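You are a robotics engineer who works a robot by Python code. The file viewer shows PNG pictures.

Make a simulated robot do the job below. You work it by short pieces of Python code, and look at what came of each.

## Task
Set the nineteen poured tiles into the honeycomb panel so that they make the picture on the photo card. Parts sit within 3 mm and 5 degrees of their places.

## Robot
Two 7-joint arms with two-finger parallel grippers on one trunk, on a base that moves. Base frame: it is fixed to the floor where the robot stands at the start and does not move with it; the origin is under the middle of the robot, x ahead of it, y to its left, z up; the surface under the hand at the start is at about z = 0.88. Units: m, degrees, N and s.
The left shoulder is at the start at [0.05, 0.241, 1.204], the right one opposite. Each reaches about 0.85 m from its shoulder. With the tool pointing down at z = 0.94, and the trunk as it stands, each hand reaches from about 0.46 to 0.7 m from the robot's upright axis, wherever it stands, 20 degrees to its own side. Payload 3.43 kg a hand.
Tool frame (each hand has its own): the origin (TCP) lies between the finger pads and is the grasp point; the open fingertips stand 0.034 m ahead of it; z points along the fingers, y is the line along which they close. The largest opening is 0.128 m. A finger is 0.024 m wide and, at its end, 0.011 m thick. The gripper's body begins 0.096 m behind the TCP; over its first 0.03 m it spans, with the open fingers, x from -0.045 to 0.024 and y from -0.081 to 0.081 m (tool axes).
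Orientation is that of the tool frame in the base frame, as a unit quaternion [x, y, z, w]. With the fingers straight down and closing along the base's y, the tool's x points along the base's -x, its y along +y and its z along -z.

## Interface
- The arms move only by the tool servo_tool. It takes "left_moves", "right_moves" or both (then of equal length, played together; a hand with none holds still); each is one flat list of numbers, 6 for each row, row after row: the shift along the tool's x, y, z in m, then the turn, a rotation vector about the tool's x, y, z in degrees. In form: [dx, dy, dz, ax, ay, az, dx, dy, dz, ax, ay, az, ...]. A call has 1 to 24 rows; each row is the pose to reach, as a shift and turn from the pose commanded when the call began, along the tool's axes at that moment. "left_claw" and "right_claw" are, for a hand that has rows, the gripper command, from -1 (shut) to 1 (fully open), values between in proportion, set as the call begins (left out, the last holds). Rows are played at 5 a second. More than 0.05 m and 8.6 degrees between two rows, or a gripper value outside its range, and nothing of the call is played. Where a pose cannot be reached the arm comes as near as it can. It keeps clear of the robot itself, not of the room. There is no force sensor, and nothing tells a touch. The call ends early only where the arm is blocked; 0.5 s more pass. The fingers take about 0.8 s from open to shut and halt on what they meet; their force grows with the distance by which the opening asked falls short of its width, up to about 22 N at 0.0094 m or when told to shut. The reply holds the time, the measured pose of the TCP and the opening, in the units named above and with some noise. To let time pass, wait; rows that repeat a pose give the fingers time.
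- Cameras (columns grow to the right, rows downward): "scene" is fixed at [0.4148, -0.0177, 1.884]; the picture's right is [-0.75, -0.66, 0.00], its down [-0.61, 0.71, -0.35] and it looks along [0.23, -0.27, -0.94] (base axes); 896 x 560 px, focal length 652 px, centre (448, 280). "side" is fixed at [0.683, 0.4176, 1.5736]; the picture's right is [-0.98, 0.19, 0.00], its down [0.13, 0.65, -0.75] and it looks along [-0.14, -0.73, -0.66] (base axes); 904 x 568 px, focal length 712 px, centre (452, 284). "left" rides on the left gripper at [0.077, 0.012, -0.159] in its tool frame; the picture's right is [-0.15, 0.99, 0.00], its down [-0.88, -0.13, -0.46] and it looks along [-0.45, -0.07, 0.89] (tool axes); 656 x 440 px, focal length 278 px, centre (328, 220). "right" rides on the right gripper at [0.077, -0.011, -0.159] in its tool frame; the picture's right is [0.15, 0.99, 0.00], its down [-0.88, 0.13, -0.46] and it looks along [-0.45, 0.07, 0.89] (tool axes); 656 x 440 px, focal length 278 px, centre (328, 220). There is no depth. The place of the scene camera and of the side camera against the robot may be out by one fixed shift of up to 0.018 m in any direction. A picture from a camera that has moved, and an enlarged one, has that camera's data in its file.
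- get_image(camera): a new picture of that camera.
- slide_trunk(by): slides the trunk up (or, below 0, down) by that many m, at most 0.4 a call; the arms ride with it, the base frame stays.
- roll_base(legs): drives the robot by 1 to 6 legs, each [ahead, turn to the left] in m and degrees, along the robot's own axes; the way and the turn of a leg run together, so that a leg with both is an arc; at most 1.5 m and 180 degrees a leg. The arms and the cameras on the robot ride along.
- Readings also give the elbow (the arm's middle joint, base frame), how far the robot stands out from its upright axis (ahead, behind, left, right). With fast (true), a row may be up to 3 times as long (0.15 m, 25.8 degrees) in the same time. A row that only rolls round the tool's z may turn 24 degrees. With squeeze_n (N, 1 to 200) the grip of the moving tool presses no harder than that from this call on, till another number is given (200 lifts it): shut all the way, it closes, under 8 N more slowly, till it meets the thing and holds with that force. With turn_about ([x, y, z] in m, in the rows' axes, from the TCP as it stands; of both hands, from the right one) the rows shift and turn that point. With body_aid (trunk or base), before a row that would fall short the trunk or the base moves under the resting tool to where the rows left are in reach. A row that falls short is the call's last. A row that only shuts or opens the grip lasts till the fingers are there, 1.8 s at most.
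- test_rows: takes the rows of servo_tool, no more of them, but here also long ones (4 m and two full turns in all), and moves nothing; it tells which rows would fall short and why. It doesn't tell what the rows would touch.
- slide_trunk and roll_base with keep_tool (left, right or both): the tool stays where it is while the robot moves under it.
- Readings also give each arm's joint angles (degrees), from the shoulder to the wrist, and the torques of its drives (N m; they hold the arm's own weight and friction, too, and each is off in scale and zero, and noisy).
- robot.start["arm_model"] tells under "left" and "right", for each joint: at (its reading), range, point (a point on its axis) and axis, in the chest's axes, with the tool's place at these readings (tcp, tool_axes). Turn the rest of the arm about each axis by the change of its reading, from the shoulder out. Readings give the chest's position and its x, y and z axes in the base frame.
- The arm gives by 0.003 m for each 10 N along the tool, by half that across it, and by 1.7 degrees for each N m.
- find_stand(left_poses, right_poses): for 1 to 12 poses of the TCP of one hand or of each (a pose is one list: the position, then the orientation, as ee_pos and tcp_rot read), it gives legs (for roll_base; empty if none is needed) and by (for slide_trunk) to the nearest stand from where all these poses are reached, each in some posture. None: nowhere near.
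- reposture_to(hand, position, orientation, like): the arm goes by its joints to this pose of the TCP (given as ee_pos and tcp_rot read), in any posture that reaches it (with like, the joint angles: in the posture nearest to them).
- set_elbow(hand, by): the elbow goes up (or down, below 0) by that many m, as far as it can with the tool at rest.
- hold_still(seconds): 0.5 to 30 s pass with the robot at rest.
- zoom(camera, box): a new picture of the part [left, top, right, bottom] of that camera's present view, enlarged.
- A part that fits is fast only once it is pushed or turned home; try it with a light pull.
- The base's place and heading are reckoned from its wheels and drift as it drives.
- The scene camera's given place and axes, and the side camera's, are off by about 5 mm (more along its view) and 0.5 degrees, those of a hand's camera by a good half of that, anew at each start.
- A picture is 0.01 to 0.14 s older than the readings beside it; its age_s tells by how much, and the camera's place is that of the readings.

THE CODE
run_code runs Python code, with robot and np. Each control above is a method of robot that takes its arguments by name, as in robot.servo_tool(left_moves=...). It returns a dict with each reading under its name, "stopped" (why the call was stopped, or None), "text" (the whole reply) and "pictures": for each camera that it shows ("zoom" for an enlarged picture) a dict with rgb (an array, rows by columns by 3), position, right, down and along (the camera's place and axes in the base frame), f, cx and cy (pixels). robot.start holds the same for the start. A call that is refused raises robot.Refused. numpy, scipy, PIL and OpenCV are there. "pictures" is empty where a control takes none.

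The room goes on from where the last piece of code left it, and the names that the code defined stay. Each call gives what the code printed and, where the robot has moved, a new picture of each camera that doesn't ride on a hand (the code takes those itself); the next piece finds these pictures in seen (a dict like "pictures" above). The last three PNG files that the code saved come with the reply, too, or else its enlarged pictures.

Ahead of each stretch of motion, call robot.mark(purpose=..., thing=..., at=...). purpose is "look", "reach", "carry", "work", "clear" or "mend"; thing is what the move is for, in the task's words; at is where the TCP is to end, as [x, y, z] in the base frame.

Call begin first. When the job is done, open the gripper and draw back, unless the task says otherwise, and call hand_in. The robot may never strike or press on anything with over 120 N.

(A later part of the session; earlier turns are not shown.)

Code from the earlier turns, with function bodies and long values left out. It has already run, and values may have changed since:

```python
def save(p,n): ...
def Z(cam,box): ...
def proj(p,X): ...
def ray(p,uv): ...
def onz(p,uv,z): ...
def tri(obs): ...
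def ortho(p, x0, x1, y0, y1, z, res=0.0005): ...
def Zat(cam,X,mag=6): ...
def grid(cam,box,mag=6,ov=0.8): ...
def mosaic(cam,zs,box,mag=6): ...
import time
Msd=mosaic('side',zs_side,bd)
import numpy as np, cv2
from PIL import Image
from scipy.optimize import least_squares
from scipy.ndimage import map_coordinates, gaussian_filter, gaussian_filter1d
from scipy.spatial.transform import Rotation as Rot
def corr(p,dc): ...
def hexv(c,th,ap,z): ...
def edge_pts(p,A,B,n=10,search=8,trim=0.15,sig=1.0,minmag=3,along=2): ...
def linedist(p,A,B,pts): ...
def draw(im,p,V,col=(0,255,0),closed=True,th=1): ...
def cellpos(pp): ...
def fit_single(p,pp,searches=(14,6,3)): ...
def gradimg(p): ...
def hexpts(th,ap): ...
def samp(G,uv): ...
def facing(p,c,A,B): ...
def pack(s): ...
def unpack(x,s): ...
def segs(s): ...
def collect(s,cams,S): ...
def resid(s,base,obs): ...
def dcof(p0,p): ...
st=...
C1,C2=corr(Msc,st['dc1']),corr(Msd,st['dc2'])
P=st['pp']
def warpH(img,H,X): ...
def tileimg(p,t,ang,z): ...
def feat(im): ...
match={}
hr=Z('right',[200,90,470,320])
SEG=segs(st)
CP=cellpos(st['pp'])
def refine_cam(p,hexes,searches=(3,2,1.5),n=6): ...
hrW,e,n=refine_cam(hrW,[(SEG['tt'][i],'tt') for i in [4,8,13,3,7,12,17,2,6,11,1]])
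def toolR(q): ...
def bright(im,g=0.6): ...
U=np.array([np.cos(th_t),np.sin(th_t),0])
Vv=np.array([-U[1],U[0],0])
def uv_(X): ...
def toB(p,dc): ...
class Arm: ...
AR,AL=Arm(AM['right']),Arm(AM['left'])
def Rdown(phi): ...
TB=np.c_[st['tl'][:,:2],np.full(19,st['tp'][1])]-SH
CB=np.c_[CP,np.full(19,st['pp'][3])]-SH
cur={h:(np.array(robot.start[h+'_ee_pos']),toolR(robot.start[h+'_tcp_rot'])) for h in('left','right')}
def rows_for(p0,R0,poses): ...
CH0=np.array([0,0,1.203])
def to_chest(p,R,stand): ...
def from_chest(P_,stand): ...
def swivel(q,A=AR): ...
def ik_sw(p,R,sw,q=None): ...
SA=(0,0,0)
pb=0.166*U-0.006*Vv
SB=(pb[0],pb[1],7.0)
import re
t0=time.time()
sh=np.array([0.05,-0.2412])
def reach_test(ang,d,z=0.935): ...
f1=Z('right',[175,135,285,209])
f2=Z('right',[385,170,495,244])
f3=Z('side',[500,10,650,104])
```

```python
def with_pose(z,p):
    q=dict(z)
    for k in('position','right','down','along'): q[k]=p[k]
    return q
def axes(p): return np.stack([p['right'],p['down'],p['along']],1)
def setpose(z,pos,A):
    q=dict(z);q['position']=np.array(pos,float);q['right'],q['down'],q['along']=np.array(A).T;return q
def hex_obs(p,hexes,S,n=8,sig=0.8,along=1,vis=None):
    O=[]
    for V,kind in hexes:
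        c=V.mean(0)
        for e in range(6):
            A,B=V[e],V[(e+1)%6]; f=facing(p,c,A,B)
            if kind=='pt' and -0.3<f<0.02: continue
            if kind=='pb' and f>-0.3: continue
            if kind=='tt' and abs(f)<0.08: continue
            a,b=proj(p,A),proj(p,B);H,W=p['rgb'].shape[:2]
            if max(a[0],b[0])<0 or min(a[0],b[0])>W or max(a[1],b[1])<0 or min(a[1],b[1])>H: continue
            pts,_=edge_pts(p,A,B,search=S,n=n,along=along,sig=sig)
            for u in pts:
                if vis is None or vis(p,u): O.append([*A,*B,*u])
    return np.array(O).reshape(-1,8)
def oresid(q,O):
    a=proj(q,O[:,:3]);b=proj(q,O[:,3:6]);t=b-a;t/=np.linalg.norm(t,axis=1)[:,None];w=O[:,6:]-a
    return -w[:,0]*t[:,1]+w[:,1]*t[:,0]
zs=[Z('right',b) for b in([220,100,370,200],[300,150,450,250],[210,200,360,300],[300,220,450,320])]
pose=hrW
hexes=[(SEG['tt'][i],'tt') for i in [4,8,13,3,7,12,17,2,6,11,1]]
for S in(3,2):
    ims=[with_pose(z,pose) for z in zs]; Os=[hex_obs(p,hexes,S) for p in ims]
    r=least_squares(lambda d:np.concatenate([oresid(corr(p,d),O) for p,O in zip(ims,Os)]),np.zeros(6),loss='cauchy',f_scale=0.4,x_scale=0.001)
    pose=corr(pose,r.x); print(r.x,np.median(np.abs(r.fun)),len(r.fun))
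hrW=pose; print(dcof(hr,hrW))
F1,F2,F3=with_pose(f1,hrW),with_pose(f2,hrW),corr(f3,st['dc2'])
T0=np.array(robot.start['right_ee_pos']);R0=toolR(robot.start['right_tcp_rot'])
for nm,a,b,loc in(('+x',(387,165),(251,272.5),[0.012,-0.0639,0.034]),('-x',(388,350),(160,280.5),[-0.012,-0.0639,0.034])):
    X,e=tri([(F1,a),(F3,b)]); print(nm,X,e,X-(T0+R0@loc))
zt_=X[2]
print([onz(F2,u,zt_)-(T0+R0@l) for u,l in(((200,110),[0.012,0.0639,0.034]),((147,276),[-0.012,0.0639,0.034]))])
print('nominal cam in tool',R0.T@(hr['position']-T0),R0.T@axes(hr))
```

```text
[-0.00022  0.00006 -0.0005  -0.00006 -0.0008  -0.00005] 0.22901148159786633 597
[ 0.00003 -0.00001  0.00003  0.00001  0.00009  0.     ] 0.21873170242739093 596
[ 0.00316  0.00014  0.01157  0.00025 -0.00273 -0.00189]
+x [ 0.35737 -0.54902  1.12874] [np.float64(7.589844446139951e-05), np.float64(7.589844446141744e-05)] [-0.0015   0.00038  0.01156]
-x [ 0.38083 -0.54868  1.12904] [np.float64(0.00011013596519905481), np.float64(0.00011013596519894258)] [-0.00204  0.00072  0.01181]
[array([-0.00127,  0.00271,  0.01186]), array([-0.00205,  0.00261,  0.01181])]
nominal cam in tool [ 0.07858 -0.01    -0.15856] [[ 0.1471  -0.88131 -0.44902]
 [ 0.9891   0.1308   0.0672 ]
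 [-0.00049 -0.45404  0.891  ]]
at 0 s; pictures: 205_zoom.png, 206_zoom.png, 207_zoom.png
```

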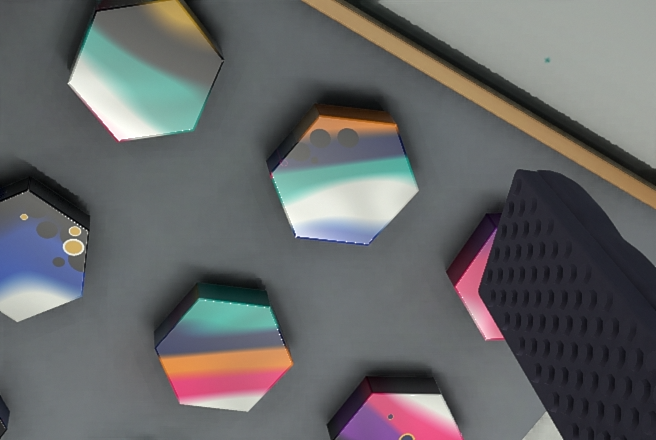

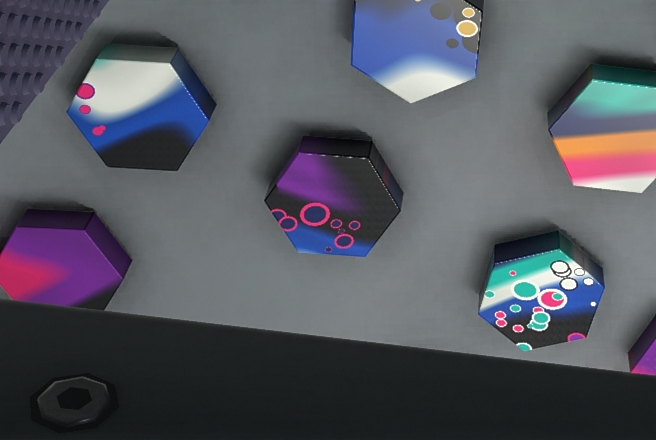

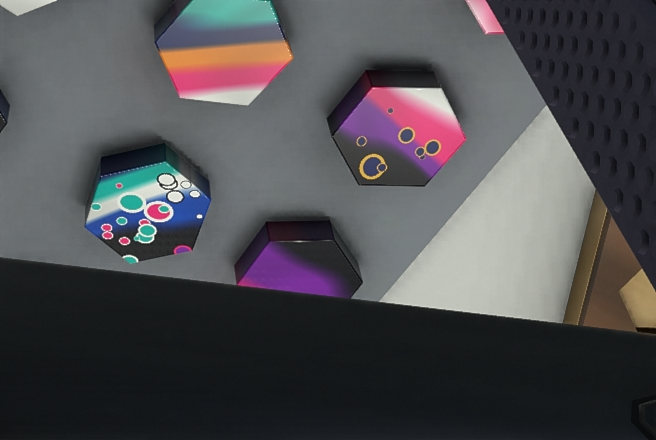

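```python
SH=np.array([0.0001,0.0008,0.0123])
RtW0=np.diag([-1.,1,-1]); ptW0=T0+[-0.0017,0.0016,0.0118]
CAM_p=RtW0.T@(hrW['position']-ptW0); CAM_A=RtW0.T@axes(hrW); print(CAM_p,CAM_A)
NOM_p=np.array([0.077,-0.011,-0.159]); NOM_A=RtW0.T@axes(corr(hr,np.zeros(6)))
ZT=st['tp'][1]; TH=st['tp'][2]; AP=st['tp'][0]; ZP=st['pp'][3]; DEP=st['dep'][0]; PAP=st['pp'][5]; PTH=st['pp'][2]
TL=st['tl'].copy(); GD=0.0078
# gripper hull points in tool frame
def box(x0,x1,y0,y1,z0,z1,n=3): return np.array([[x,y,z] for x in np.linspace(x0,x1,n) for y in np.linspace(y0,y1,n) for z in np.linspace(z0,z1,n)])
aa=np.radians(np.arange(0,360,30))
HULL=np.r_[box(-0.024,0.024,-0.067,0.067,-0.15,-0.096),box(-0.047,0,-0.02,0.02,-0.15,-0.1),box(0.05,0.108,-0.04,0.02,-0.2,-0.145),box(-0.014,0.014,-0.046,0.046,-0.096,0.0),box(-0.027,0.027,-0.04,0.04,0.0,0.041),
   np.r_[[[0.062*np.cos(a),0.062*np.sin(a),z] for a in aa for z in(-0.19,-0.236,-0.28)]]]
cBR,cBL,cTR=np.array([0.70715,-0.29882,0.8904]),np.array([0.86669,0.00268,0.8948]),np.array([0.83795,-0.36887,1.15624])
ce1=cBL-cBR;cw=np.linalg.norm(ce1);ce1/=cw;ce2=cTR-cBR;ce2-=ce1*(ce2@ce1);chh=np.linalg.norm(ce2);ce2/=chh
def card_dist(Pn):
    d=Pn-cBR;a=np.clip(d@ce1,0,cw);b=np.clip(d@ce2,0,chh);return np.linalg.norm(d-a[:,None]*ce1-b[:,None]*ce2,axis=1)
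def clear(p,R):
    Pn=p+HULL@R.T
    return min((Pn@Vv).min()+0.445,1.018-(Pn@U).max()),card_dist(Pn).min()
def hexdist(Pn,c,th,ap):
    return np.max([(Pn-c)@[np.cos(th+k*np.pi/3),np.sin(th+k*np.pi/3)] for k in range(6)],0)-ap
def finger_clear(i,phi,present,w=0.058):
    R=Rdown(phi);F_=np.array([[x,s*y,0] for x in np.linspace(-0.012,0.012,7) for y in(w/2,w/2+0.012) for s in(1,-1)])@R.T;F_=F_[:,:2]+TL[i,:2]
    return min([hexdist(F_,TL[j,:2],TL[j,2],AP).min() for j in present if j!=i]+[1])
_h={}
def q7_zero(X,stand):
    key=(round(X[0],3),round(X[1],3),tuple(np.round(stand,3)))
    if key not in _h:
        q,e=ik_sw(*to_chest([X[0],X[1],0.94],Rdown(stand[2]-70),stand),-42,np.r_[AR.q0[:6],0]); _h[key]=stand[2]-70+np.degrees(q[6])
    return _h[key]   # phi at which q7=0 ; q7 = h - phi
def options(i,sp,sc_,lim=158):
    j=match[i]['cell'];hp,hc=q7_zero(TL[i],sp),q7_zero(CP[j],sc_);out=[]
    for k in range(-8,8):
        ph=np.degrees(TL[i,2])+90+60*k
        if abs(hp-ph)>lim: continue
        cw_,cc_=clear(np.r_[TL[i,:2],ZT-GD+0.034],Rdown(ph))
        if cw_<0.017 or cc_<0.02: continue
        for m in(-1,0,1):
            pl_=ph+match[i]['turn']+360*m
            if abs(hc-pl_)>lim or abs(pl_-ph)>215: continue
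            if clear(np.r_[CP[j],0.96],Rdown(pl_))[1]<0.025: continue
            out.append((ph,pl_,hp-ph,hc-pl_,cw_,cc_))
    return out
SA=(0,0,47.); S00=(0,0,0.)
setA=[2,3,4,6,7,10,11,12,13,15,16,17,18]
OPT={i:options(i,SA,SA) for i in setA}; OPT[8]=options(8,S00,SA)
for i in OPT: print(i,[(round(o[0]),round(o[1]),round(o[2]),round(o[3]),round(o[4],3),round(finger_clear(i,o[0],range(19)),3)) for o in OPT[i]])
```

```text
[ 0.07404 -0.01146 -0.15817] [[ 0.14521 -0.87942 -0.45337]
 [ 0.9894   0.12905  0.06658]
 [-0.00004 -0.45823  0.88883]]
2 [(-206, -83, 134, 40, np.float64(0.03), np.float64(0.017)), (-26, 97, -46, -140, np.float64(0.03), np.float64(0.017))]
3 [(-234, -83, 144, 29, np.float64(0.018), np.float64(0.018)), (6, -203, -96, 149, np.float64(0.018), np.float64(0.019)), (66, -143, -156, 89, np.float64(0.026), np.float64(0.008))]
4 [(-27, -83, -78, 54, np.float64(0.024), np.float64(0.015)), (33, -23, -138, -6, np.float64(0.03), np.float64(0.012))]
6 [(-87, -143, 14, 120, np.float64(0.074), np.float64(0.015)), (-27, -83, -46, 60, np.float64(0.112), np.float64(0.017)), (33, -23, -106, 0, np.float64(0.118), np.float64(0.016))]
7 [(-118, -143, 30, 110, np.float64(0.061), np.float64(0.011)), (-58, -83, -30, 50, np.float64(0.094), np.float64(0.019)), (2, -23, -90, -10, np.float64(0.102), np.float64(0.018)), (62, 37, -150, -70, np.float64(0.111), np.float64(0.011))]
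10 [(-79, -203, 26, 137, np.float64(0.117), np.float64(0.019)), (-19, -143, -34, 77, np.float64(0.102), np.float64(0.017)), (41, -83, -94, 17, np.float64(0.14), np.float64(0.013)), (101, -23, -154, -43, np.float64(0.142), np.float64(0.019))]
11 [(-127, -143, 58, 112, np.float64(0.161), np.float64(0.015)), (-67, -83, -2, 52, np.float64(0.186), np.float64(0.015)), (-7, -23, -62, -8, np.float64(0.185), np.float64(0.009)), (53, 37, -122, -68, np.float64(0.215), np.float64(0.015))]
12 [(-209, -23, 125, -24, np.float64(0.19), np.float64(0.016)), (-149, 37, 65, -84, np.float64(0.148), np.float64(0.022)), (-89, 97, 5, -144, np.float64(0.152), np.float64(0.012)), (-29, -203, -55, 156, np.float64(0.19), np.float64(0.016)), (31, -143, -115, 96, np.float64(0.198), np.float64(0.022))]
13 [(-208, -203, 107, 151, np.float64(0.188), np.float64(0.015)), (-148, -143, 47, 91, np.float64(0.145), np.float64(0.021)), (-88, -83, -13, 31, np.float64(0.15), np.float64(0.012)), (-28, -23, -73, -29, np.float64(0.188), np.float64(0.015)), (32, 37, -133, -89, np.float64(0.195), np.float64(0.021))]
15 [(-144, -143, 96, 105, np.float64(0.144), np.float64(0.015)), (-84, -83, 36, 45, np.float64(0.127), np.float64(0.014)), (-24, -23, -24, -15, np.float64(0.105), np.float64(0.017)), (96, 97, -144, -135, np.float64(0.144), np.float64(0.014))]
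16 [(-20, -143, -43, 122, np.float64(0.187), np.float64(0.008)), (40, -83, -103, 62, np.float64(0.226), np.float64(0.014))]
17 [(-23, -143, -54, 101, np.float64(0.27), np.float64(0.016)), (37, -83, -114, 41, np.float64(0.279), np.float64(0.017))]
18 [(-198, -23, 106, -9, np.float64(0.27), np.float64(0.016)), (-138, 37, 46, -69, np.float64(0.224), np.float64(0.016)), (-78, 97, -14, -129, np.float64(0.238), np.float64(0.018)), (42, -143, -134, 111, np.float64(0.277), np.float64(0.016))]
8 [(-193, -143, 120, 80, np.float64(0.104), np.float64(0.016)), (-133, -83, 60, 20, np.float64(0.059), np.float64(0.017)), (-73, -23, 0, -40, np.float64(0.079), np.float64(0.022)), (-13, 37, -60, -100, np.float64(0.104), np.float64(0.016))]
at 0 s; pictures: none, as the robot has not moved
```

```python
import random
def nb_occ(j,phi_place,filled):
    n=0
    for s in(90,-90):
        a=np.radians(phi_place+s);X=CP[j]+0.0622*np.array([np.cos(a),np.sin(a)])
        d=np.linalg.norm(CP-X,axis=1)
        if d.min()<0.01 and d.argmin() in filled: n+=1
    return n
NB={}
def nbs(j,ph):
    k=(j,round(ph))
    if k not in NB:
        o=[]
        for s in(90,-90):
            a=np.radians(ph+s);d=np.linalg.norm(CP-(CP[j]+0.0622*np.array([np.cos(a),np.sin(a)])),axis=1)
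            if d.min()<0.01:o.append(int(d.argmin()))
        NB[k]=o
    return NB[k]
def seq_cost(order,OPT,start,filled0=()):
    filled=set(filled0); states=[(0.,start[1],[])]; pos=start[0]
    for i in order:
        j=match[i]['cell'];d1=float(np.hypot(*(TL[i,:2]-pos)));d2=float(np.hypot(*(TL[i,:2]-CP[j])));new=[]
        for o in OPT[i]:
            c2=max(d2/0.04,abs(o[1]-o[0])/8.3)+1.5*sum(n in filled for n in nbs(j,o[1]))+0.15*(max(0,abs(o[2])-125)+max(0,abs(o[3])-125))+200*max(0,0.03-o[4])
            b=min(((s[0]+max(d1/0.04,abs(o[0]-s[1])/8.3)+abs(o[0]-s[1])/40,s[2]) for s in states),key=lambda t:t[0])
            new.append((b[0]+c2,o[1],b[1]+[(i,o)]))
        states=new;pos=CP[j];filled.add(j)
    return min(states,key=lambda s:s[0])
def anneal(first,rest,OPT,start,filled0=(),n=12000):
    o=list(rest);best=cur_=seq_cost(first+o,OPT,start,filled0)
    for it in range(n):
        T=3*(1-it/n)+0.05;o2=o[:];a,b=random.randrange(len(o)),random.randrange(len(o))
        if random.random()<0.5:o2[a],o2[b]=o2[b],o2[a]
        else:o2.insert(b,o2.pop(a))
        c=seq_cost(first+o2,OPT,start,filled0)
        if c[0]<cur_[0] or random.random()<np.exp((cur_[0]-c[0])/T):
            o,cur_=o2,c
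            if c[0]<best[0]:best=c
    return best
random.seed(1)
res=min((anneal([8],setA,OPT,(T0[:2],-180.)) for _ in range(2)),key=lambda s:s[0]); print(res[0])
filled=set()
for i,o in res[2]:
    j=match[i]['cell'];print(i,j,[round(float(v),3) for v in o],sum(n in filled for n in nbs(j,o[1])));filled.add(j)
PLAN=res[2]
```

```text
334.5375594740214
8 18 [-192.801, -143.083, 119.987, 79.769, 0.104, 0.295] 0
12 17 [-149.17, 36.917, 64.631, -83.577, 0.148, 0.199] 0
4 8 [33.477, -23.083, -138.039, -6.314, 0.03, 0.339] 0
13 14 [-27.983, -23.083, -73.102, -28.931, 0.188, 0.235] 0
17 9 [-23.062, -143.083, -54.287, 101.257, 0.27, 0.121] 0
3 6 [-234.166, -83.083, 144.34, 28.703, 0.018, 0.331] 0
6 0 [-86.539, -143.083, 13.989, 120.449, 0.074, 0.218] 0
15 13 [-144.09, -143.083, 95.593, 105.194, 0.144, 0.054] 1
18 4 [-138.383, 36.917, 45.522, -69.155, 0.224, 0.192] 1
16 3 [40.162, -83.083, -102.836, 62.206, 0.226, 0.077] 1
7 1 [-58.147, -83.083, -30.1, 49.922, 0.094, 0.257] 0
10 11 [-79.063, -203.083, 26.249, 136.562, 0.117, 0.116] 0
2 2 [-205.548, -83.083, 133.538, 39.877, 0.03, 0.289] 1
11 16 [-67.06, -83.083, -1.625, 51.683, 0.186, 0.13] 0
at 0 s; pictures: none, as the robot has not moved
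```

```python
# ---------- world model ----------
ontray={i:np.r_[TL[i],ZT] for i in range(19)}   # x,y,th,ztop
seated={}                                        # cell -> x,y,th,ztop
def fit_outer():
    O=[];V=hexv(P[:2],PTH+np.pi/6,0.1472,ZP)
    for p in(C1,C2):
        for e in range(6):
            A,B=V[e],V[(e+1)%6]
            if facing(p,V.mean(0),A,B)<-0.05:
                pts,_=edge_pts(p,A,B,search=5,n=20); Xw=onz(p,pts,ZP)[:,:2]-P[:2]; nn=(A+B)[:2]/2-P[:2];nn/=np.linalg.norm(nn);O.append(np.median(Xw@nn))
    return O
print(fit_outer()); OUT_AP=np.median(fit_outer())
def hexR(p,R,ap):
    "hexagon with centre p, frame R (x = flat normal, z = up)"
    return hexv((0,0),0,ap,0)@R.T+p
def Rz(a): return Rot.from_euler('z',a).as_matrix()
def prism(p,R,m=0.0,th=None):
    th=TH if th is None else th
    N_=np.array([[np.cos(k*np.pi/3),np.sin(k*np.pi/3),0] for k in range(6)]+[[0,0,1],[0,0,-1]])@R.T
    return N_,N_@p+np.r_[[AP+m]*6,m,th+m]
def tbox(T,lo,hi):
    p,R=T;N_=np.r_[R.T,-R.T];return N_,N_@p+np.r_[hi,-np.array(lo)]
def hand_occ(T,w,m=0.002):
    o=[tbox(T,[-0.05,-0.09,-0.15],[0.028,0.09,-0.094])]
    for s in(1,-1):
        for z0,z1,t,hw_ in((0,0.034,0.0125,0.0125),(-0.1,0.002,0.019,0.0155)):
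            y=sorted([s*(w/2-m),s*(w/2+t+m)]);o.append(tbox(T,[-hw_-m,y[0],z0],[hw_+m,y[1],z1+m]))
    return o
def occluded(c,X,occ):
    out=np.zeros(len(X),bool);D_=X-c
    for N_,b in occ:
        num=b-N_@c;den=D_@N_.T
        with np.errstate(divide='ignore',invalid='ignore'): t=num/den
        t0=np.where(den<0,t,0).max(1).clip(0);t1=np.where(den>0,t,1).min(1).clip(None,1)
        out|=t0<t1
    return out
def hex_samples(c,V,rule,n=10,trim=0.14):
    ctr=V.mean(0);out=[]
    for e in range(6):
        A,B=V[e],V[(e+1)%6];m=(A+B)/2;nr=m-ctr;nr/=np.linalg.norm(nr);v=c-m;f=nr@v/v[2]
        if rule(f):
            s=np.linspace(trim,1-trim,n)[:,None];out.append(np.c_[A+s*(B-A),np.tile((B-A)/np.linalg.norm(B-A),(n,1))])
    return np.concatenate(out) if out else np.zeros((0,6))
def world_samples(c,occ,near,rad=0.2,fine=False,skip=()):
    objs={('t',i):v for i,v in ontray.items()};objs.update({('s',j):v for j,v in seated.items()})
    objs={k:v for k,v in objs.items() if np.hypot(*(v[:2]-near[:2]))<rad+0.07}
    pr={k:prism(np.r_[v[:2],v[3]],Rz(v[2]),0.001) for k,v in objs.items()};out=[]
    for k,v in objs.items():
        if k in skip or np.hypot(*(v[:2]-near[:2]))>rad: continue
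        S=hex_samples(c,hexv(v,v[2],AP,v[3]),lambda f:abs(f)>0.05)
        out.append(S[~occluded(c,S[:,:3],occ+[q for kk,q in pr.items() if kk!=k])])
    allo=occ+list(pr.values())
    for j in range(19):
        if j in seated or np.hypot(*(CP[j]-near[:2]))>rad: continue
        S=np.r_[hex_samples(c,hexv(CP[j],PTH,PAP,ZP),lambda f:f>0.02 or (fine and f<-0.2)),hex_samples(c,hexv(CP[j],PTH,PAP,ZP-DEP),lambda f:f<-0.1,trim=0.25,n=8)]
        out.append(S[~occluded(c,S[:,:3],allo)])
    S=hex_samples(c,hexv(P[:2],PTH+np.pi/6,OUT_AP,ZP),lambda f:f<-0.02 or (fine and f>0.2),n=30,trim=0.04)
    S=S[np.linalg.norm(S[:,:2]-near[:2],axis=1)<rad];out.append(S[~occluded(c,S[:,:3],allo)])
    return np.concatenate(out)
def find_edges(p,S,search_m,sig=0.9,minmag=2.0):
    "returns rows X(3),dir(3),uv(2),metres per pixel"
    if len(S)==0: return np.zeros((0,9))
    a=proj(p,S[:,:3]);t=proj(p,S[:,:3]+1e-3*S[:,3:6])-a;t/=np.linalg.norm(t,axis=1)[:,None];nn=np.c_[-t[:,1],t[:,0]]
    mpp=((S[:,:3]-p['position'])@p['along'])/p['f'];sr=max(1.5,search_m/np.median(mpp));H,W=p['rgb'].shape[:2]
    ok=(a[:,0]>sr+6)&(a[:,0]<W-sr-6)&(a[:,1]>sr+6)&(a[:,1]<H-sr-6)&(mpp>0)
    if not ok.any(): return np.zeros((0,9))
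    S,a,t,nn,mpp=S[ok],a[ok],t[ok],nn[ok],mpp[ok]
    off=np.arange(-np.ceil(sr)-4,np.ceil(sr)+4.01,0.5);al=np.arange(-2,3)
    Pn=(a[:,None,None]+off[None,:,None,None]*nn[:,None,None]+al[None,None,:,None]*t[:,None,None]-0.5).astype(np.float32).reshape(len(S),-1,2)
    if 'F' not in p or p['F'].shape!=p['rgb'].shape: p['F']=p['rgb'].astype(np.float32)
    v=cv2.remap(p['F'],Pn[...,0],Pn[...,1],cv2.INTER_LINEAR).reshape(len(S),len(off),5,3).mean(2)
    g=np.linalg.norm(gaussian_filter1d(v,sig*2,axis=1,order=1),axis=2)*2
    j=8+g[:,8:-8].argmax(1);I=np.arange(len(S));g0,gm,gp=g[I,j],g[I,j-1],g[I,j+1]
    ok=(g0>minmag)&(g0>=gm)&(g0>=gp);d=0.5*(gm-gp)/(gm-2*g0+gp-1e-9)
    return np.c_[S,a+(off[j]+0.5*d)[:,None]*nn,mpp][ok]
def eres(p,O,X=None,Dr=None):
    X=O[:,:3] if X is None else X;Dr=O[:,3:6] if Dr is None else Dr
    a=proj(p,X);t=proj(p,X+1e-3*Dr)-a;t/=np.linalg.norm(t,axis=1)[:,None];w=O[:,6:8]-a
    return (-w[:,0]*t[:,1]+w[:,1]*t[:,0])*O[:,8]
def camW(z,T): return setpose(z,T[0]+T[1]@CAM_p,T[1]@CAM_A)
def tip(T): return T[0]+T[1][:,2]*0.034
def bump(T,d):
    "shift d[:3] and turn d[3:] (world axes) about the fingertip"
    Rr=Rot.from_rotvec(d[3:6]).as_matrix();c=tip(T);return (c+d[:3]+Rr@(T[0]-c),Rr@T[1])
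def diff(T0_,T1_): return np.r_[(tip(T1_)-tip(T0_))*1000,np.degrees(Rot.from_matrix(T1_[1]@T0_[1].T).as_rotvec())]
def fk_pic(z):
    R=axes(corr(z,np.zeros(6)))@NOM_A.T;return (z['position']-R@NOM_p,R)
def mul(A,B): return (A[0]+A[1]@B[0],A[1]@B[1])
def inv(A): return (-A[1].T@A[0],A[1].T)
def locate(ims,Tp,w,held=None,searches=(0.0025,0.001,0.0005,0.0004),sp=0.005,sz=0.002,sr=0.3,sy=1.0,rad=0.2,skip=()):
    T=Tp;sg=np.r_[sp*1000,sp*1000,sz*1000,sr,sr,sy]
    for S_ in searches:
        occ=hand_occ(T,w)
        if held is not None: occ.append(prism(*mul(T,held),0.002))
        S=world_samples(T[0]+T[1]@CAM_p,occ,tip(T),rad,fine=S_<0.0006,skip=skip)
        Os=[find_edges(camW(z,T),S,S_) for z in ims]
        def F(d):
            Tn=bump(T,d);e=np.concatenate([eres(camW(z,Tn),O) for z,O in zip(ims,Os) if len(O)])
            sc_=max(0.00012,S_/6); e=np.sign(e)*np.sqrt(np.log1p((e/sc_)**2))*sc_/0.0003
            return np.r_[e,diff(Tp,Tn)/sg]
        r=least_squares(F,np.zeros(6),x_scale=0.001);T=bump(T,r.x)
    e=np.concatenate([eres(camW(z,T),O) for z,O in zip(ims,Os) if len(O)])
    return T,dict(n=len(e),med=round(float(np.median(np.abs(e)))*1000,3),nS=len(S)),Os
def overlay(z,T,held=None,scale=1):
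    p=camW(z,T);im=z['rgb'].copy()
    def dr(V,col):
        if ((V-p['position'])@p['along']).min()>0.02: draw(im,p,V,col)
    for v in list(ontray.values())+list(seated.values()): dr(hexv(v,v[2],AP,v[3]),(0,255,0))
    for j in range(19):
        if j not in seated: dr(hexv(CP[j],PTH,PAP,ZP),(0,255,255))
    if held is not None: dr(hexR(*mul(T,held),AP),(255,255,0))
    return im
T_fk=fk_pic(hr); TW=(ptW0.copy(),RtW0.copy()); WB=mul(TW,inv(T_fk)); print(T_fk,WB)
T,info,_=locate([hr]+zs,TW,0.128,rad=0.3); print(diff(TW,T),info)
Image.fromarray(overlay(hr,T)).save('a.png')
```

```text
[np.float64(0.1473890716746054), np.float64(0.1474066486041269), np.float64(0.14745932633591696), np.float64(0.1474129979102627), np.float64(0.147424282374271), np.float64(0.14738641209587447), np.float64(0.14739756534936152)]
(array([ 0.3689, -0.4845,  1.1506]), array([[-1., -0.,  0.],
       [ 0.,  1.,  0.],
       [ 0., -0., -1.]])) (array([0.0002, 0.0006, 0.0124]), array([[ 1., -0., -0.],
       [-0.,  1., -0.],
       [-0., -0.,  1.]]))
[ 0.16886  0.18095  0.36525 -0.03335  0.07039 -0.01892] {'n': 1186, 'med': 0.115, 'nS': 492}
at 0 s; pictures: a.png
```

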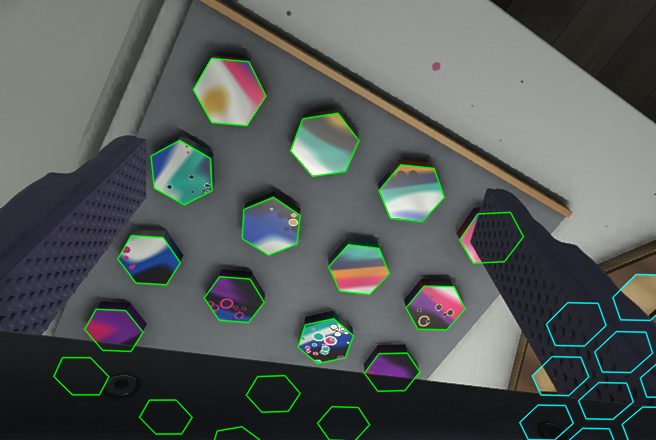

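```python
def claw(w): return float(np.clip(w/0.064-1,-1,1))
def Tof(tp,phi):
    R=Rdown(phi);return (np.asarray(tp,float)-R[:,2]*0.034,R)
def phi_of(T,ref):
    a=np.degrees(np.arctan2(T[1][1,0],T[1][0,0]));return ref+(a-ref+180)%360-180
def ease(n,a=0.22,b=0.25):
    "n fractions ending at 1, trapezoid speed"
    t=(np.arange(n)+0.5)/n;v=np.minimum(1,np.minimum(t/a+0.1,(1-t)/b+0.05));return np.cumsum(v)/v.sum()
def toBase(X): return (WB[1].T@(np.asarray(X)-WB[0]))
LOG=[];PHI=-180.;last=None
def check_rows(poses,T0_):
    prev=T0_;ms=ma=0;cw_=cc_=9
    for T_ in poses:
        ms=max(ms,np.linalg.norm(T_[0]-prev[0]));ma=max(ma,np.degrees(Rot.from_matrix(prev[1].T@T_[1]).magnitude()));prev=T_
        a,b=clear(*T_);cw_=min(cw_,a);cc_=min(cc_,b)
    return ms,ma,cw_,cc_
def play(poses,w=None,test=True,minclear=0.014,**kw):
    global TW,last,PHI
    ms,ma,cw_,cc_=check_rows(poses,TW)
    assert ms<0.0499 and ma<8.59 and cw_>minclear and cc_>minclear,(ms,ma,cw_,cc_)
    rows=rows_for(*TW,poses)
    if test:
        t=robot.test_rows(right_moves=rows)['text']; assert 'every row is in reach' in t,t
    if w is not None: kw['right_claw']=claw(w)
    r=robot.servo_tool(right_moves=rows,**kw);last=r
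    for T_ in poses: PHI=phi_of(T_,PHI)
    TW=poses[-1]
    el=WB[0]+WB[1]@np.array(r['right_elbow'])
    print('t=%.1f rows=%d w=%.4f q=%s elbow uvz=%s chest z=%.3f wall %.3f card %.3f'%(r['time'],len(poses),r['right_grip_width'],np.round(r['right_joint angles']).astype(int).tolist(),uv_(el).tolist(),r['chest position'][2],cw_,cc_), 'STOPPED '+str(r['stopped']) if r['stopped'] else '')
    LOG.append({k:v for k,v in r.items() if k!='pictures'})
    if r['stopped']: print(r['text']); raise RuntimeError('stopped')
    return r
i,o=PLAN[0]
t0_=tip(TW);t1=np.r_[TL[i,:2],ZT+0.02]
n=8;s=ease(n);sxy=np.r_[ease(n-1),1]
poses=[Tof(np.r_[t0_[:2]+a*(t1-t0_)[:2],t0_[2]+b*(t1-t0_)[2]],PHI+a*(o[0]-PHI)) for a,b in zip(sxy,s)]
robot.mark(purpose='reach',thing='poured tile (teal, black and gold)',at=[float(v) for v in toBase(np.r_[TL[i,:2],ZT-GD+0.034])])
r=play(poses,0.059); print(r['text']); print(r['pictures'].keys())
WIDE=[150,40,530,295]
h0=Z('right',WIDE);h1=Z('right',[265,135,425,242])
Tf=mul(WB,fk_pic(h0));print('fk-cmd',diff(TW,Tf))
T,info,_=locate([h0,h1],Tf,r['right_grip_width']);print('meas-fk',diff(Tf,T),info)
Image.fromarray(np.vstack([overlay(h0,T),overlay(h1,T)])).save('a.png')
sz_=Zat('side',toBase(tip(T))+SH,5);save(sz_,'b.png')
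```

```text
t=2.0 rows=8 w=0.0590 q=[119, -6, 126, 98, 61, 58, 118] elbow uvz=[0.387, -0.08, 1.358] chest z=1.203 wall 0.069 card 0.297 
time: 2.0
left_ee_pos: [0.3675, -0.0619, 1.1424]
left_tcp_rot: [0.001, 1.0, 0.0, 0.001]
left_grip_width: 0.1281
left_joint angles: [106.2, 0.9, -75.6, 86.4, 105.8, -105.0, 89.7]
left_joint torques: [11.61, 1.1, 6.37, -1.15, 0.06, 0.07, 0.1]
left_elbow: [0.3488, 0.2253, 1.2956]
right_ee_pos: [0.4129, -0.4712, 0.9563]
right_tcp_rot: [0.111, 0.994, 0.001, 0.0]
right_grip_width: 0.059
right_joint angles: [119.4, -5.6, 125.7, 98.4, 60.7, 57.7, 118.2]
right_joint torques: [15.87, -1.84, -6.89, -3.06, 0.1, 0.11, 0.04]
right_elbow: [0.3244, -0.2261, 1.346]
right joints allow a turn about the tool's z of: [60.0, -310.0]
trunk travel left (down, up): [-0.375, 0.026]
robot x, y, heading: [0.0009, 0.0003, 0.2]
stands out: [0.459, 0.28, 0.296, 0.54]
chest position: [-0.0009, -0.0003, 1.2026]
chest axes: [[1.0, 0.0, 0.0], [0.0, 1.0, 0.0001], [0.0, -0.0001, 1.0]]
dict_keys([])
fk-cmd [-0.07489 -0.89159  0.20998  0.12503 -0.07578 -0.10947]
meas-fk [-0.28534  0.70427 -0.07202 -0.09542  0.038    0.01816] {'n': 275, 'med': 0.111, 'nS': 238}
at 2 s; pictures: scene, side, a.png, b.png
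```

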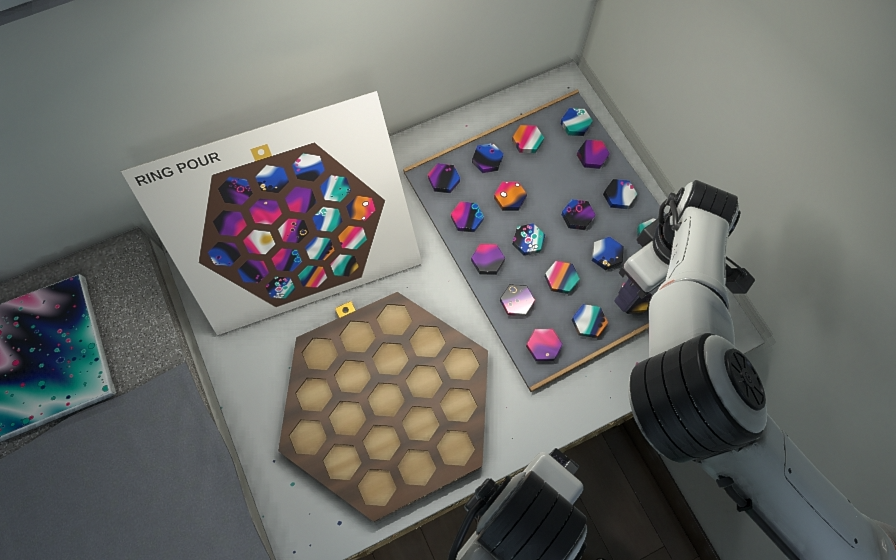

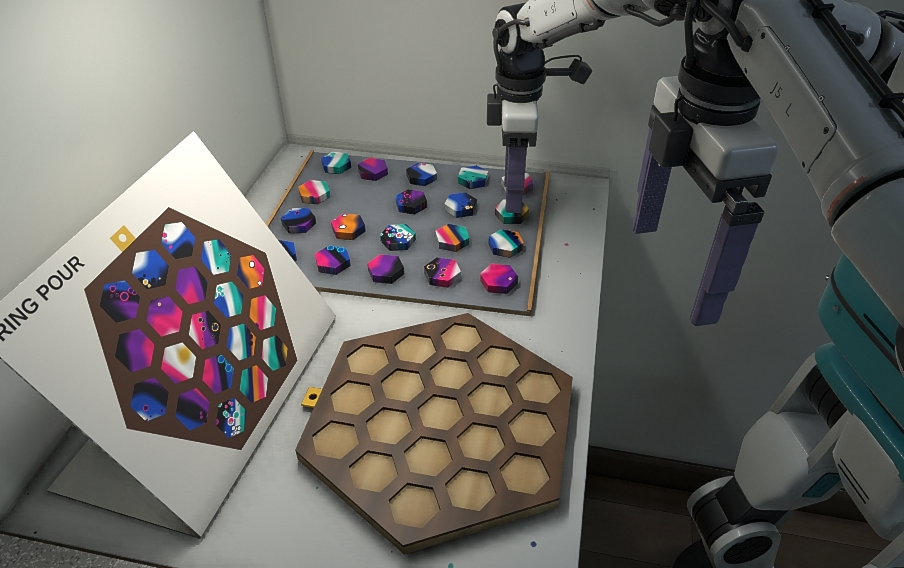

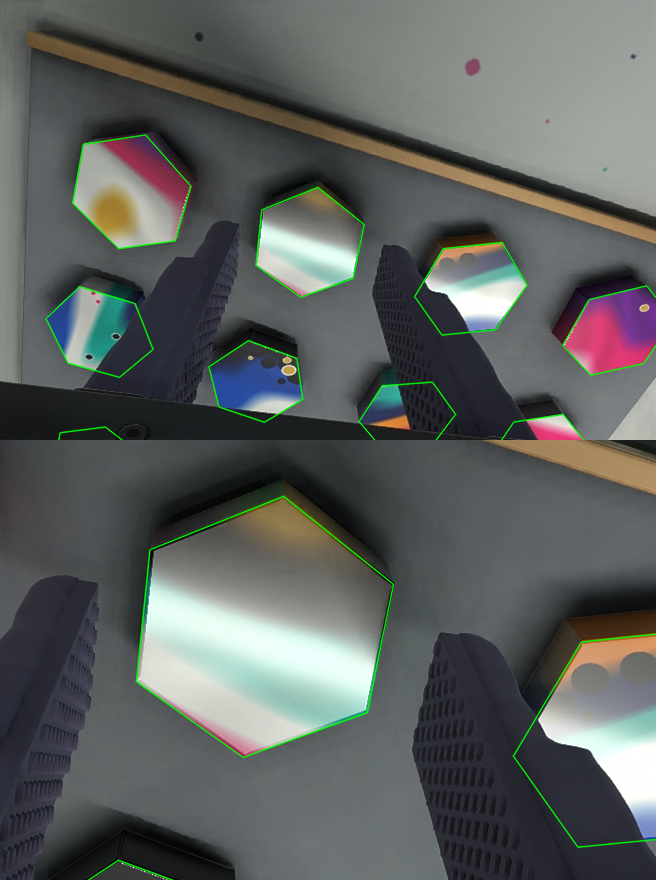

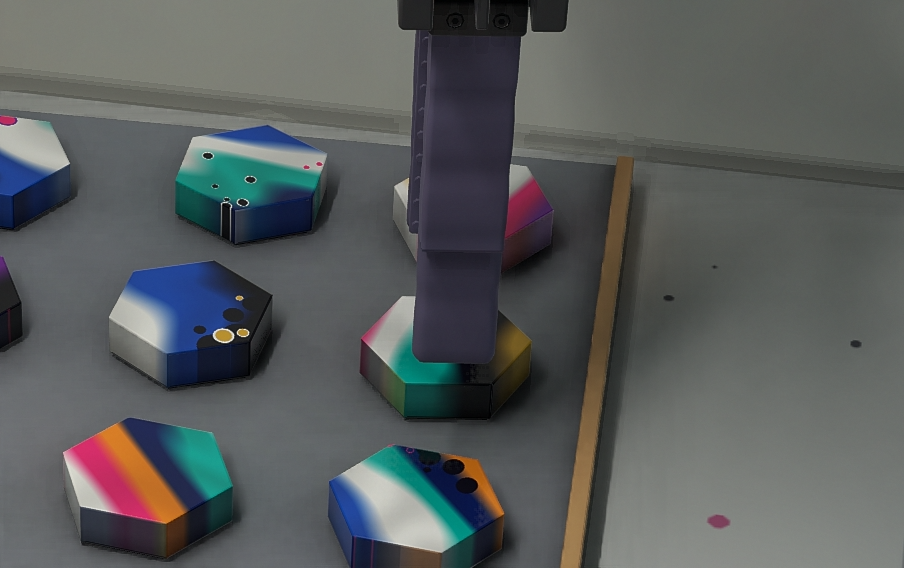

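```python
def fing(T,w,im,p,col=(255,0,0)):
    for s in(1,-1):
        V=np.array([[-0.012,s*w/2,0.034],[0.012,s*w/2,0.034],[0.012,s*(w/2+0.011),0.034],[-0.012,s*(w/2+0.011),0.034]])
        draw(im,p,T[0]+V@T[1].T,col)
TW=T
sz_=Zat('side',toBase(tip(T))+SH,6);p=corr(sz_,st['dc2']);im=bright(p['rgb']).copy();fing(T,0.059,im,p)
Image.fromarray(im[130:430,300:600]).resize((900,900),Image.LANCZOS).save('a.png')
im=bright(h1['rgb']).copy();fing(T,0.059,im,camW(h1,T));Image.fromarray(im).resize((1312,880),Image.LANCZOS).save('b.png')
```

```text
at 2 s; pictures: a.png, b.png
```

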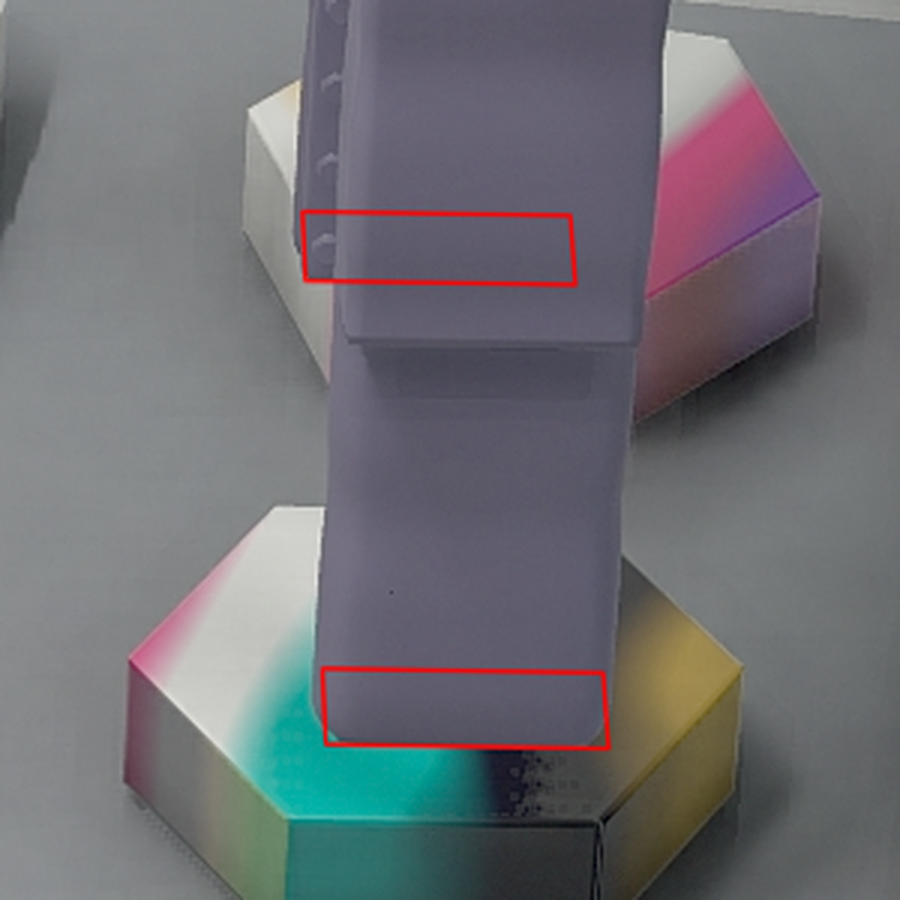

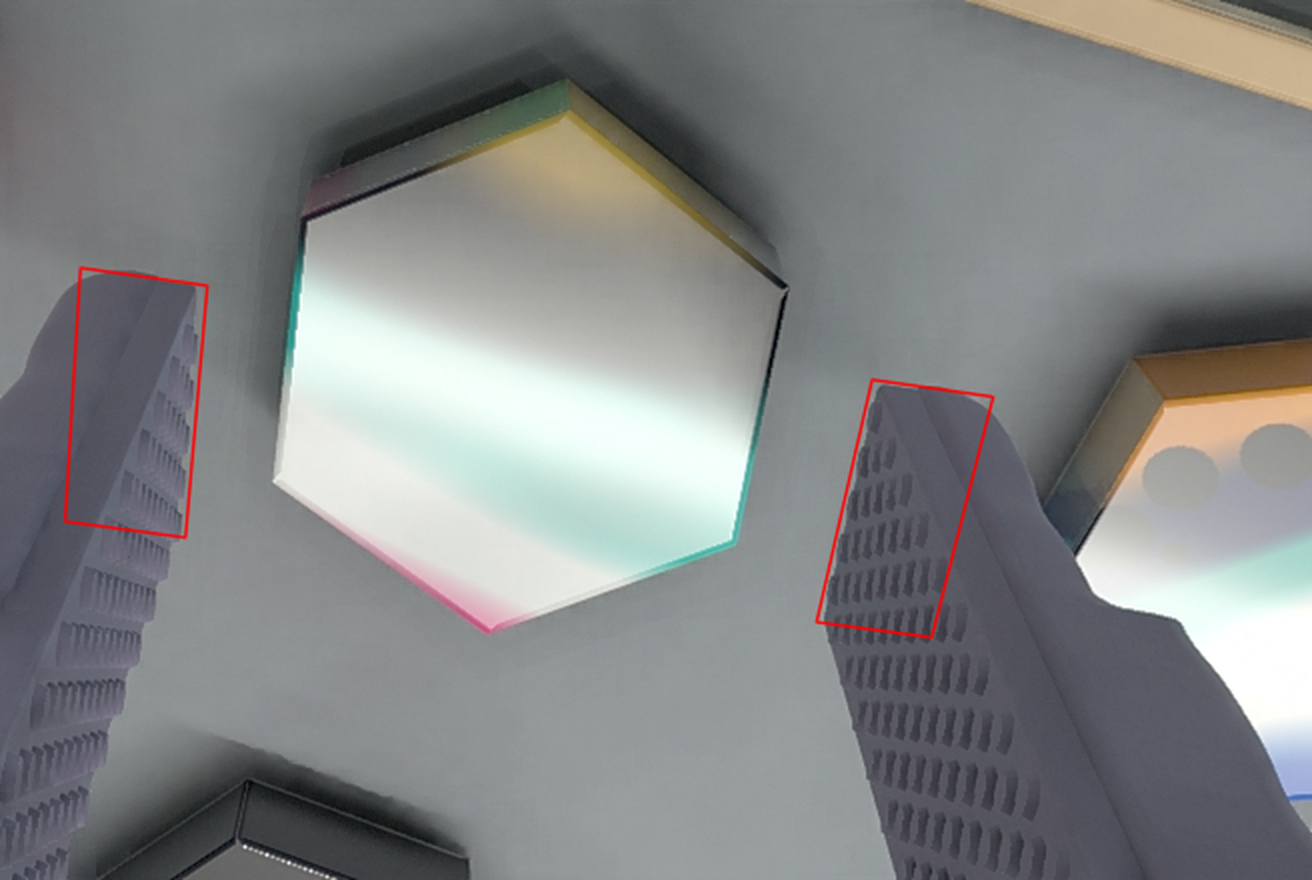

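```python
def descend_to(i,phi):
    t0_=tip(TW);t1=np.r_[ontray[i][:2],ZT-GD]
    poses=[Tof(np.r_[t1[:2],t0_[2]+b*(t1-t0_)[2]],phi) for b in(0.3,0.65,0.9,1)]
    return play(poses,0.059 if abs(last['right_grip_width']-0.059)>0.002 else None)
r=descend_to(i,o[0])
h0=Z('right',WIDE);h1=Z('right',[265,135,425,242])
Tf=mul(WB,fk_pic(h0));T,info,_=locate([h0,h1],Tf,r['right_grip_width']);print('meas-fk',diff(Tf,T),info,'meas-cmd',diff(TW,T))
Tg=T; held0=mul(inv(T),(np.r_[ontray[i][:2],ZT],Rz(np.radians(o[0]-90))));print(held0)
assert np.abs(diff(TW,T)[:3]).max()<1.2
t0_=tip(TW)
poses=[TW]+[Tof(t0_+[0,0,dz],o[0]) for dz in(0.01,0.03,0.055,0.07)]
robot.mark(purpose='carry',thing='poured tile (teal, black and gold)',at=[float(v) for v in toBase(np.r_[CP[18],ZP-DEP+TH-GD+0.034])])
r=play(poses,0.036)
tile_now=ontray.pop(i)
h0=Z('right',WIDE);h1=Z('right',[275,140,415,234])
Image.fromarray(np.vstack([overlay(h0,TW,held0),overlay(h1,TW,held0)])).save('a.png')
sz_=Zat('side',tip(TW),6);save(sz_,'b.png')
```

```text
t=3.1 rows=4 w=0.0590 q=[117, -4, 128, 98, 62, 54, 117] elbow uvz=[0.402, -0.088, 1.345] chest z=1.202 wall 0.104 card 0.295 
meas-fk [-0.47453  0.33677 -0.90053 -0.30504 -0.21163 -0.05364] {'n': 231, 'med': 0.124, 'nS': 204} meas-cmd [ 0.03482 -0.42159  0.052   -0.25658 -0.31305 -0.16882]
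(array([0.00008, 0.00038, 0.02625]), array([[ 0.00294,  0.99998, -0.00632],
       [ 0.99999, -0.00296, -0.00315],
       [-0.00317, -0.00632, -0.99998]]))
t=4.9 rows=5 w=0.0462 q=[124, -7, 123, 98, 57, 62, 120] elbow uvz=[0.375, -0.078, 1.382] chest z=1.204 wall 0.104 card 0.295
at 5 s; pictures: scene, side, a.png, b.png
```

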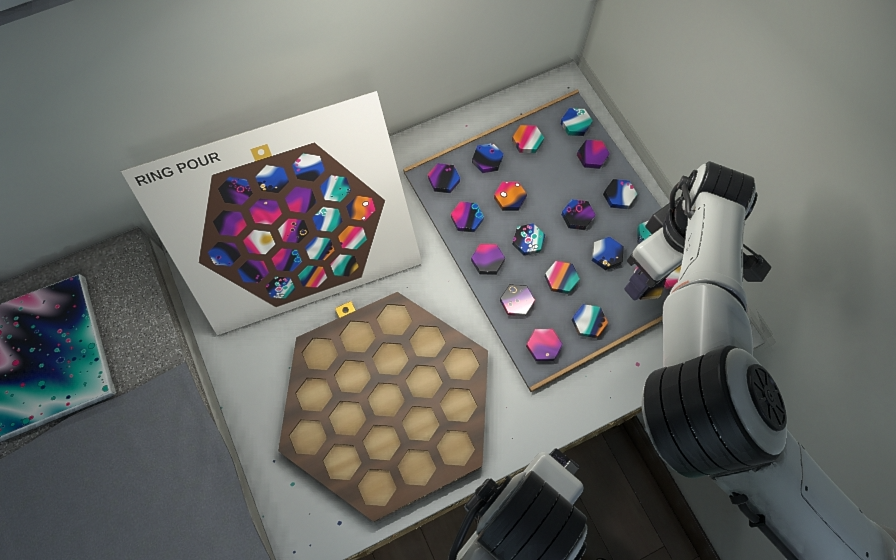

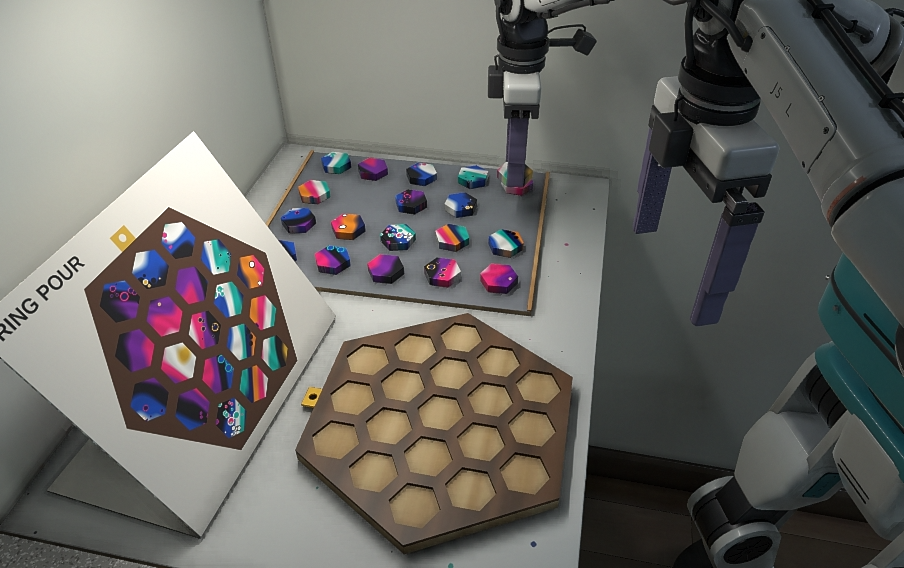

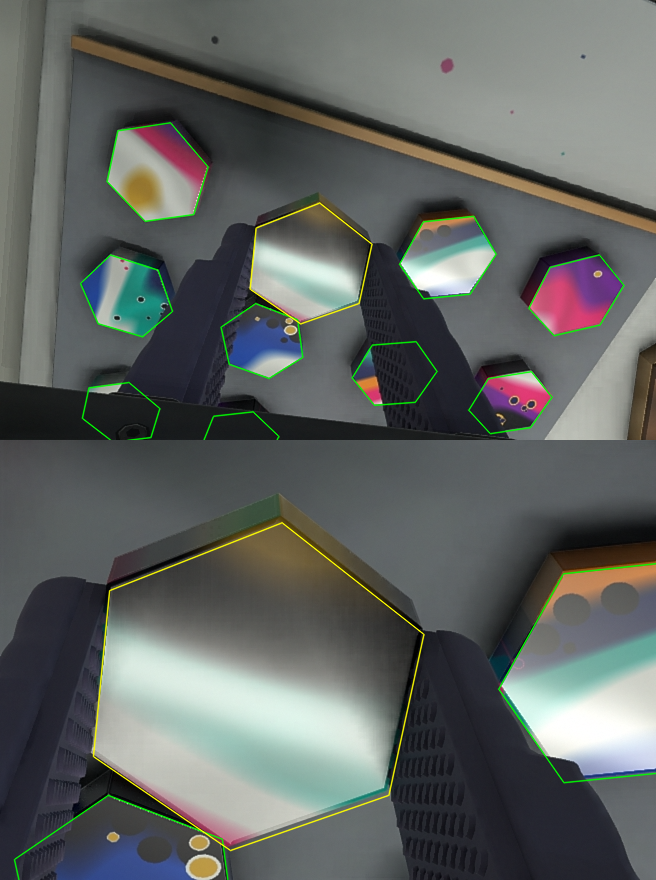

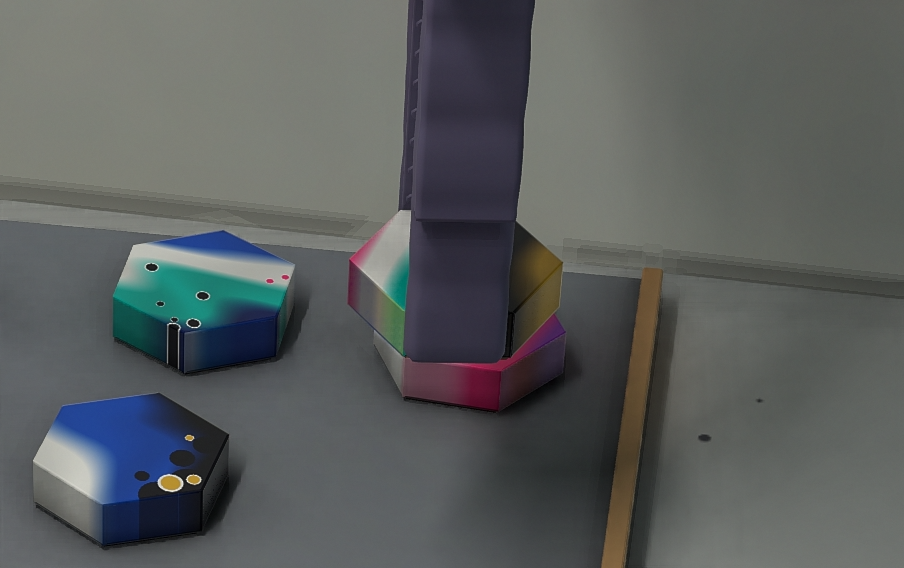

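```python
u=proj(C2,np.r_[TL[18,:2],ZT-0.007]).astype(int)
a=bright(Msd['rgb'][u[1]-105:u[1]+105,u[0]-130:u[0]+130]);Image.fromarray(a).resize((1300,1050),Image.BICUBIC).save('a.png')
h2=Z('right',[280,148,389.3,221.3]);h3=Z('right',[280,160,389.3,233.3])
Image.fromarray(bright(h2['rgb'])).resize((1312,880),Image.BICUBIC).save('b.png')
```

```text
at 5 s; pictures: a.png, b.png
```

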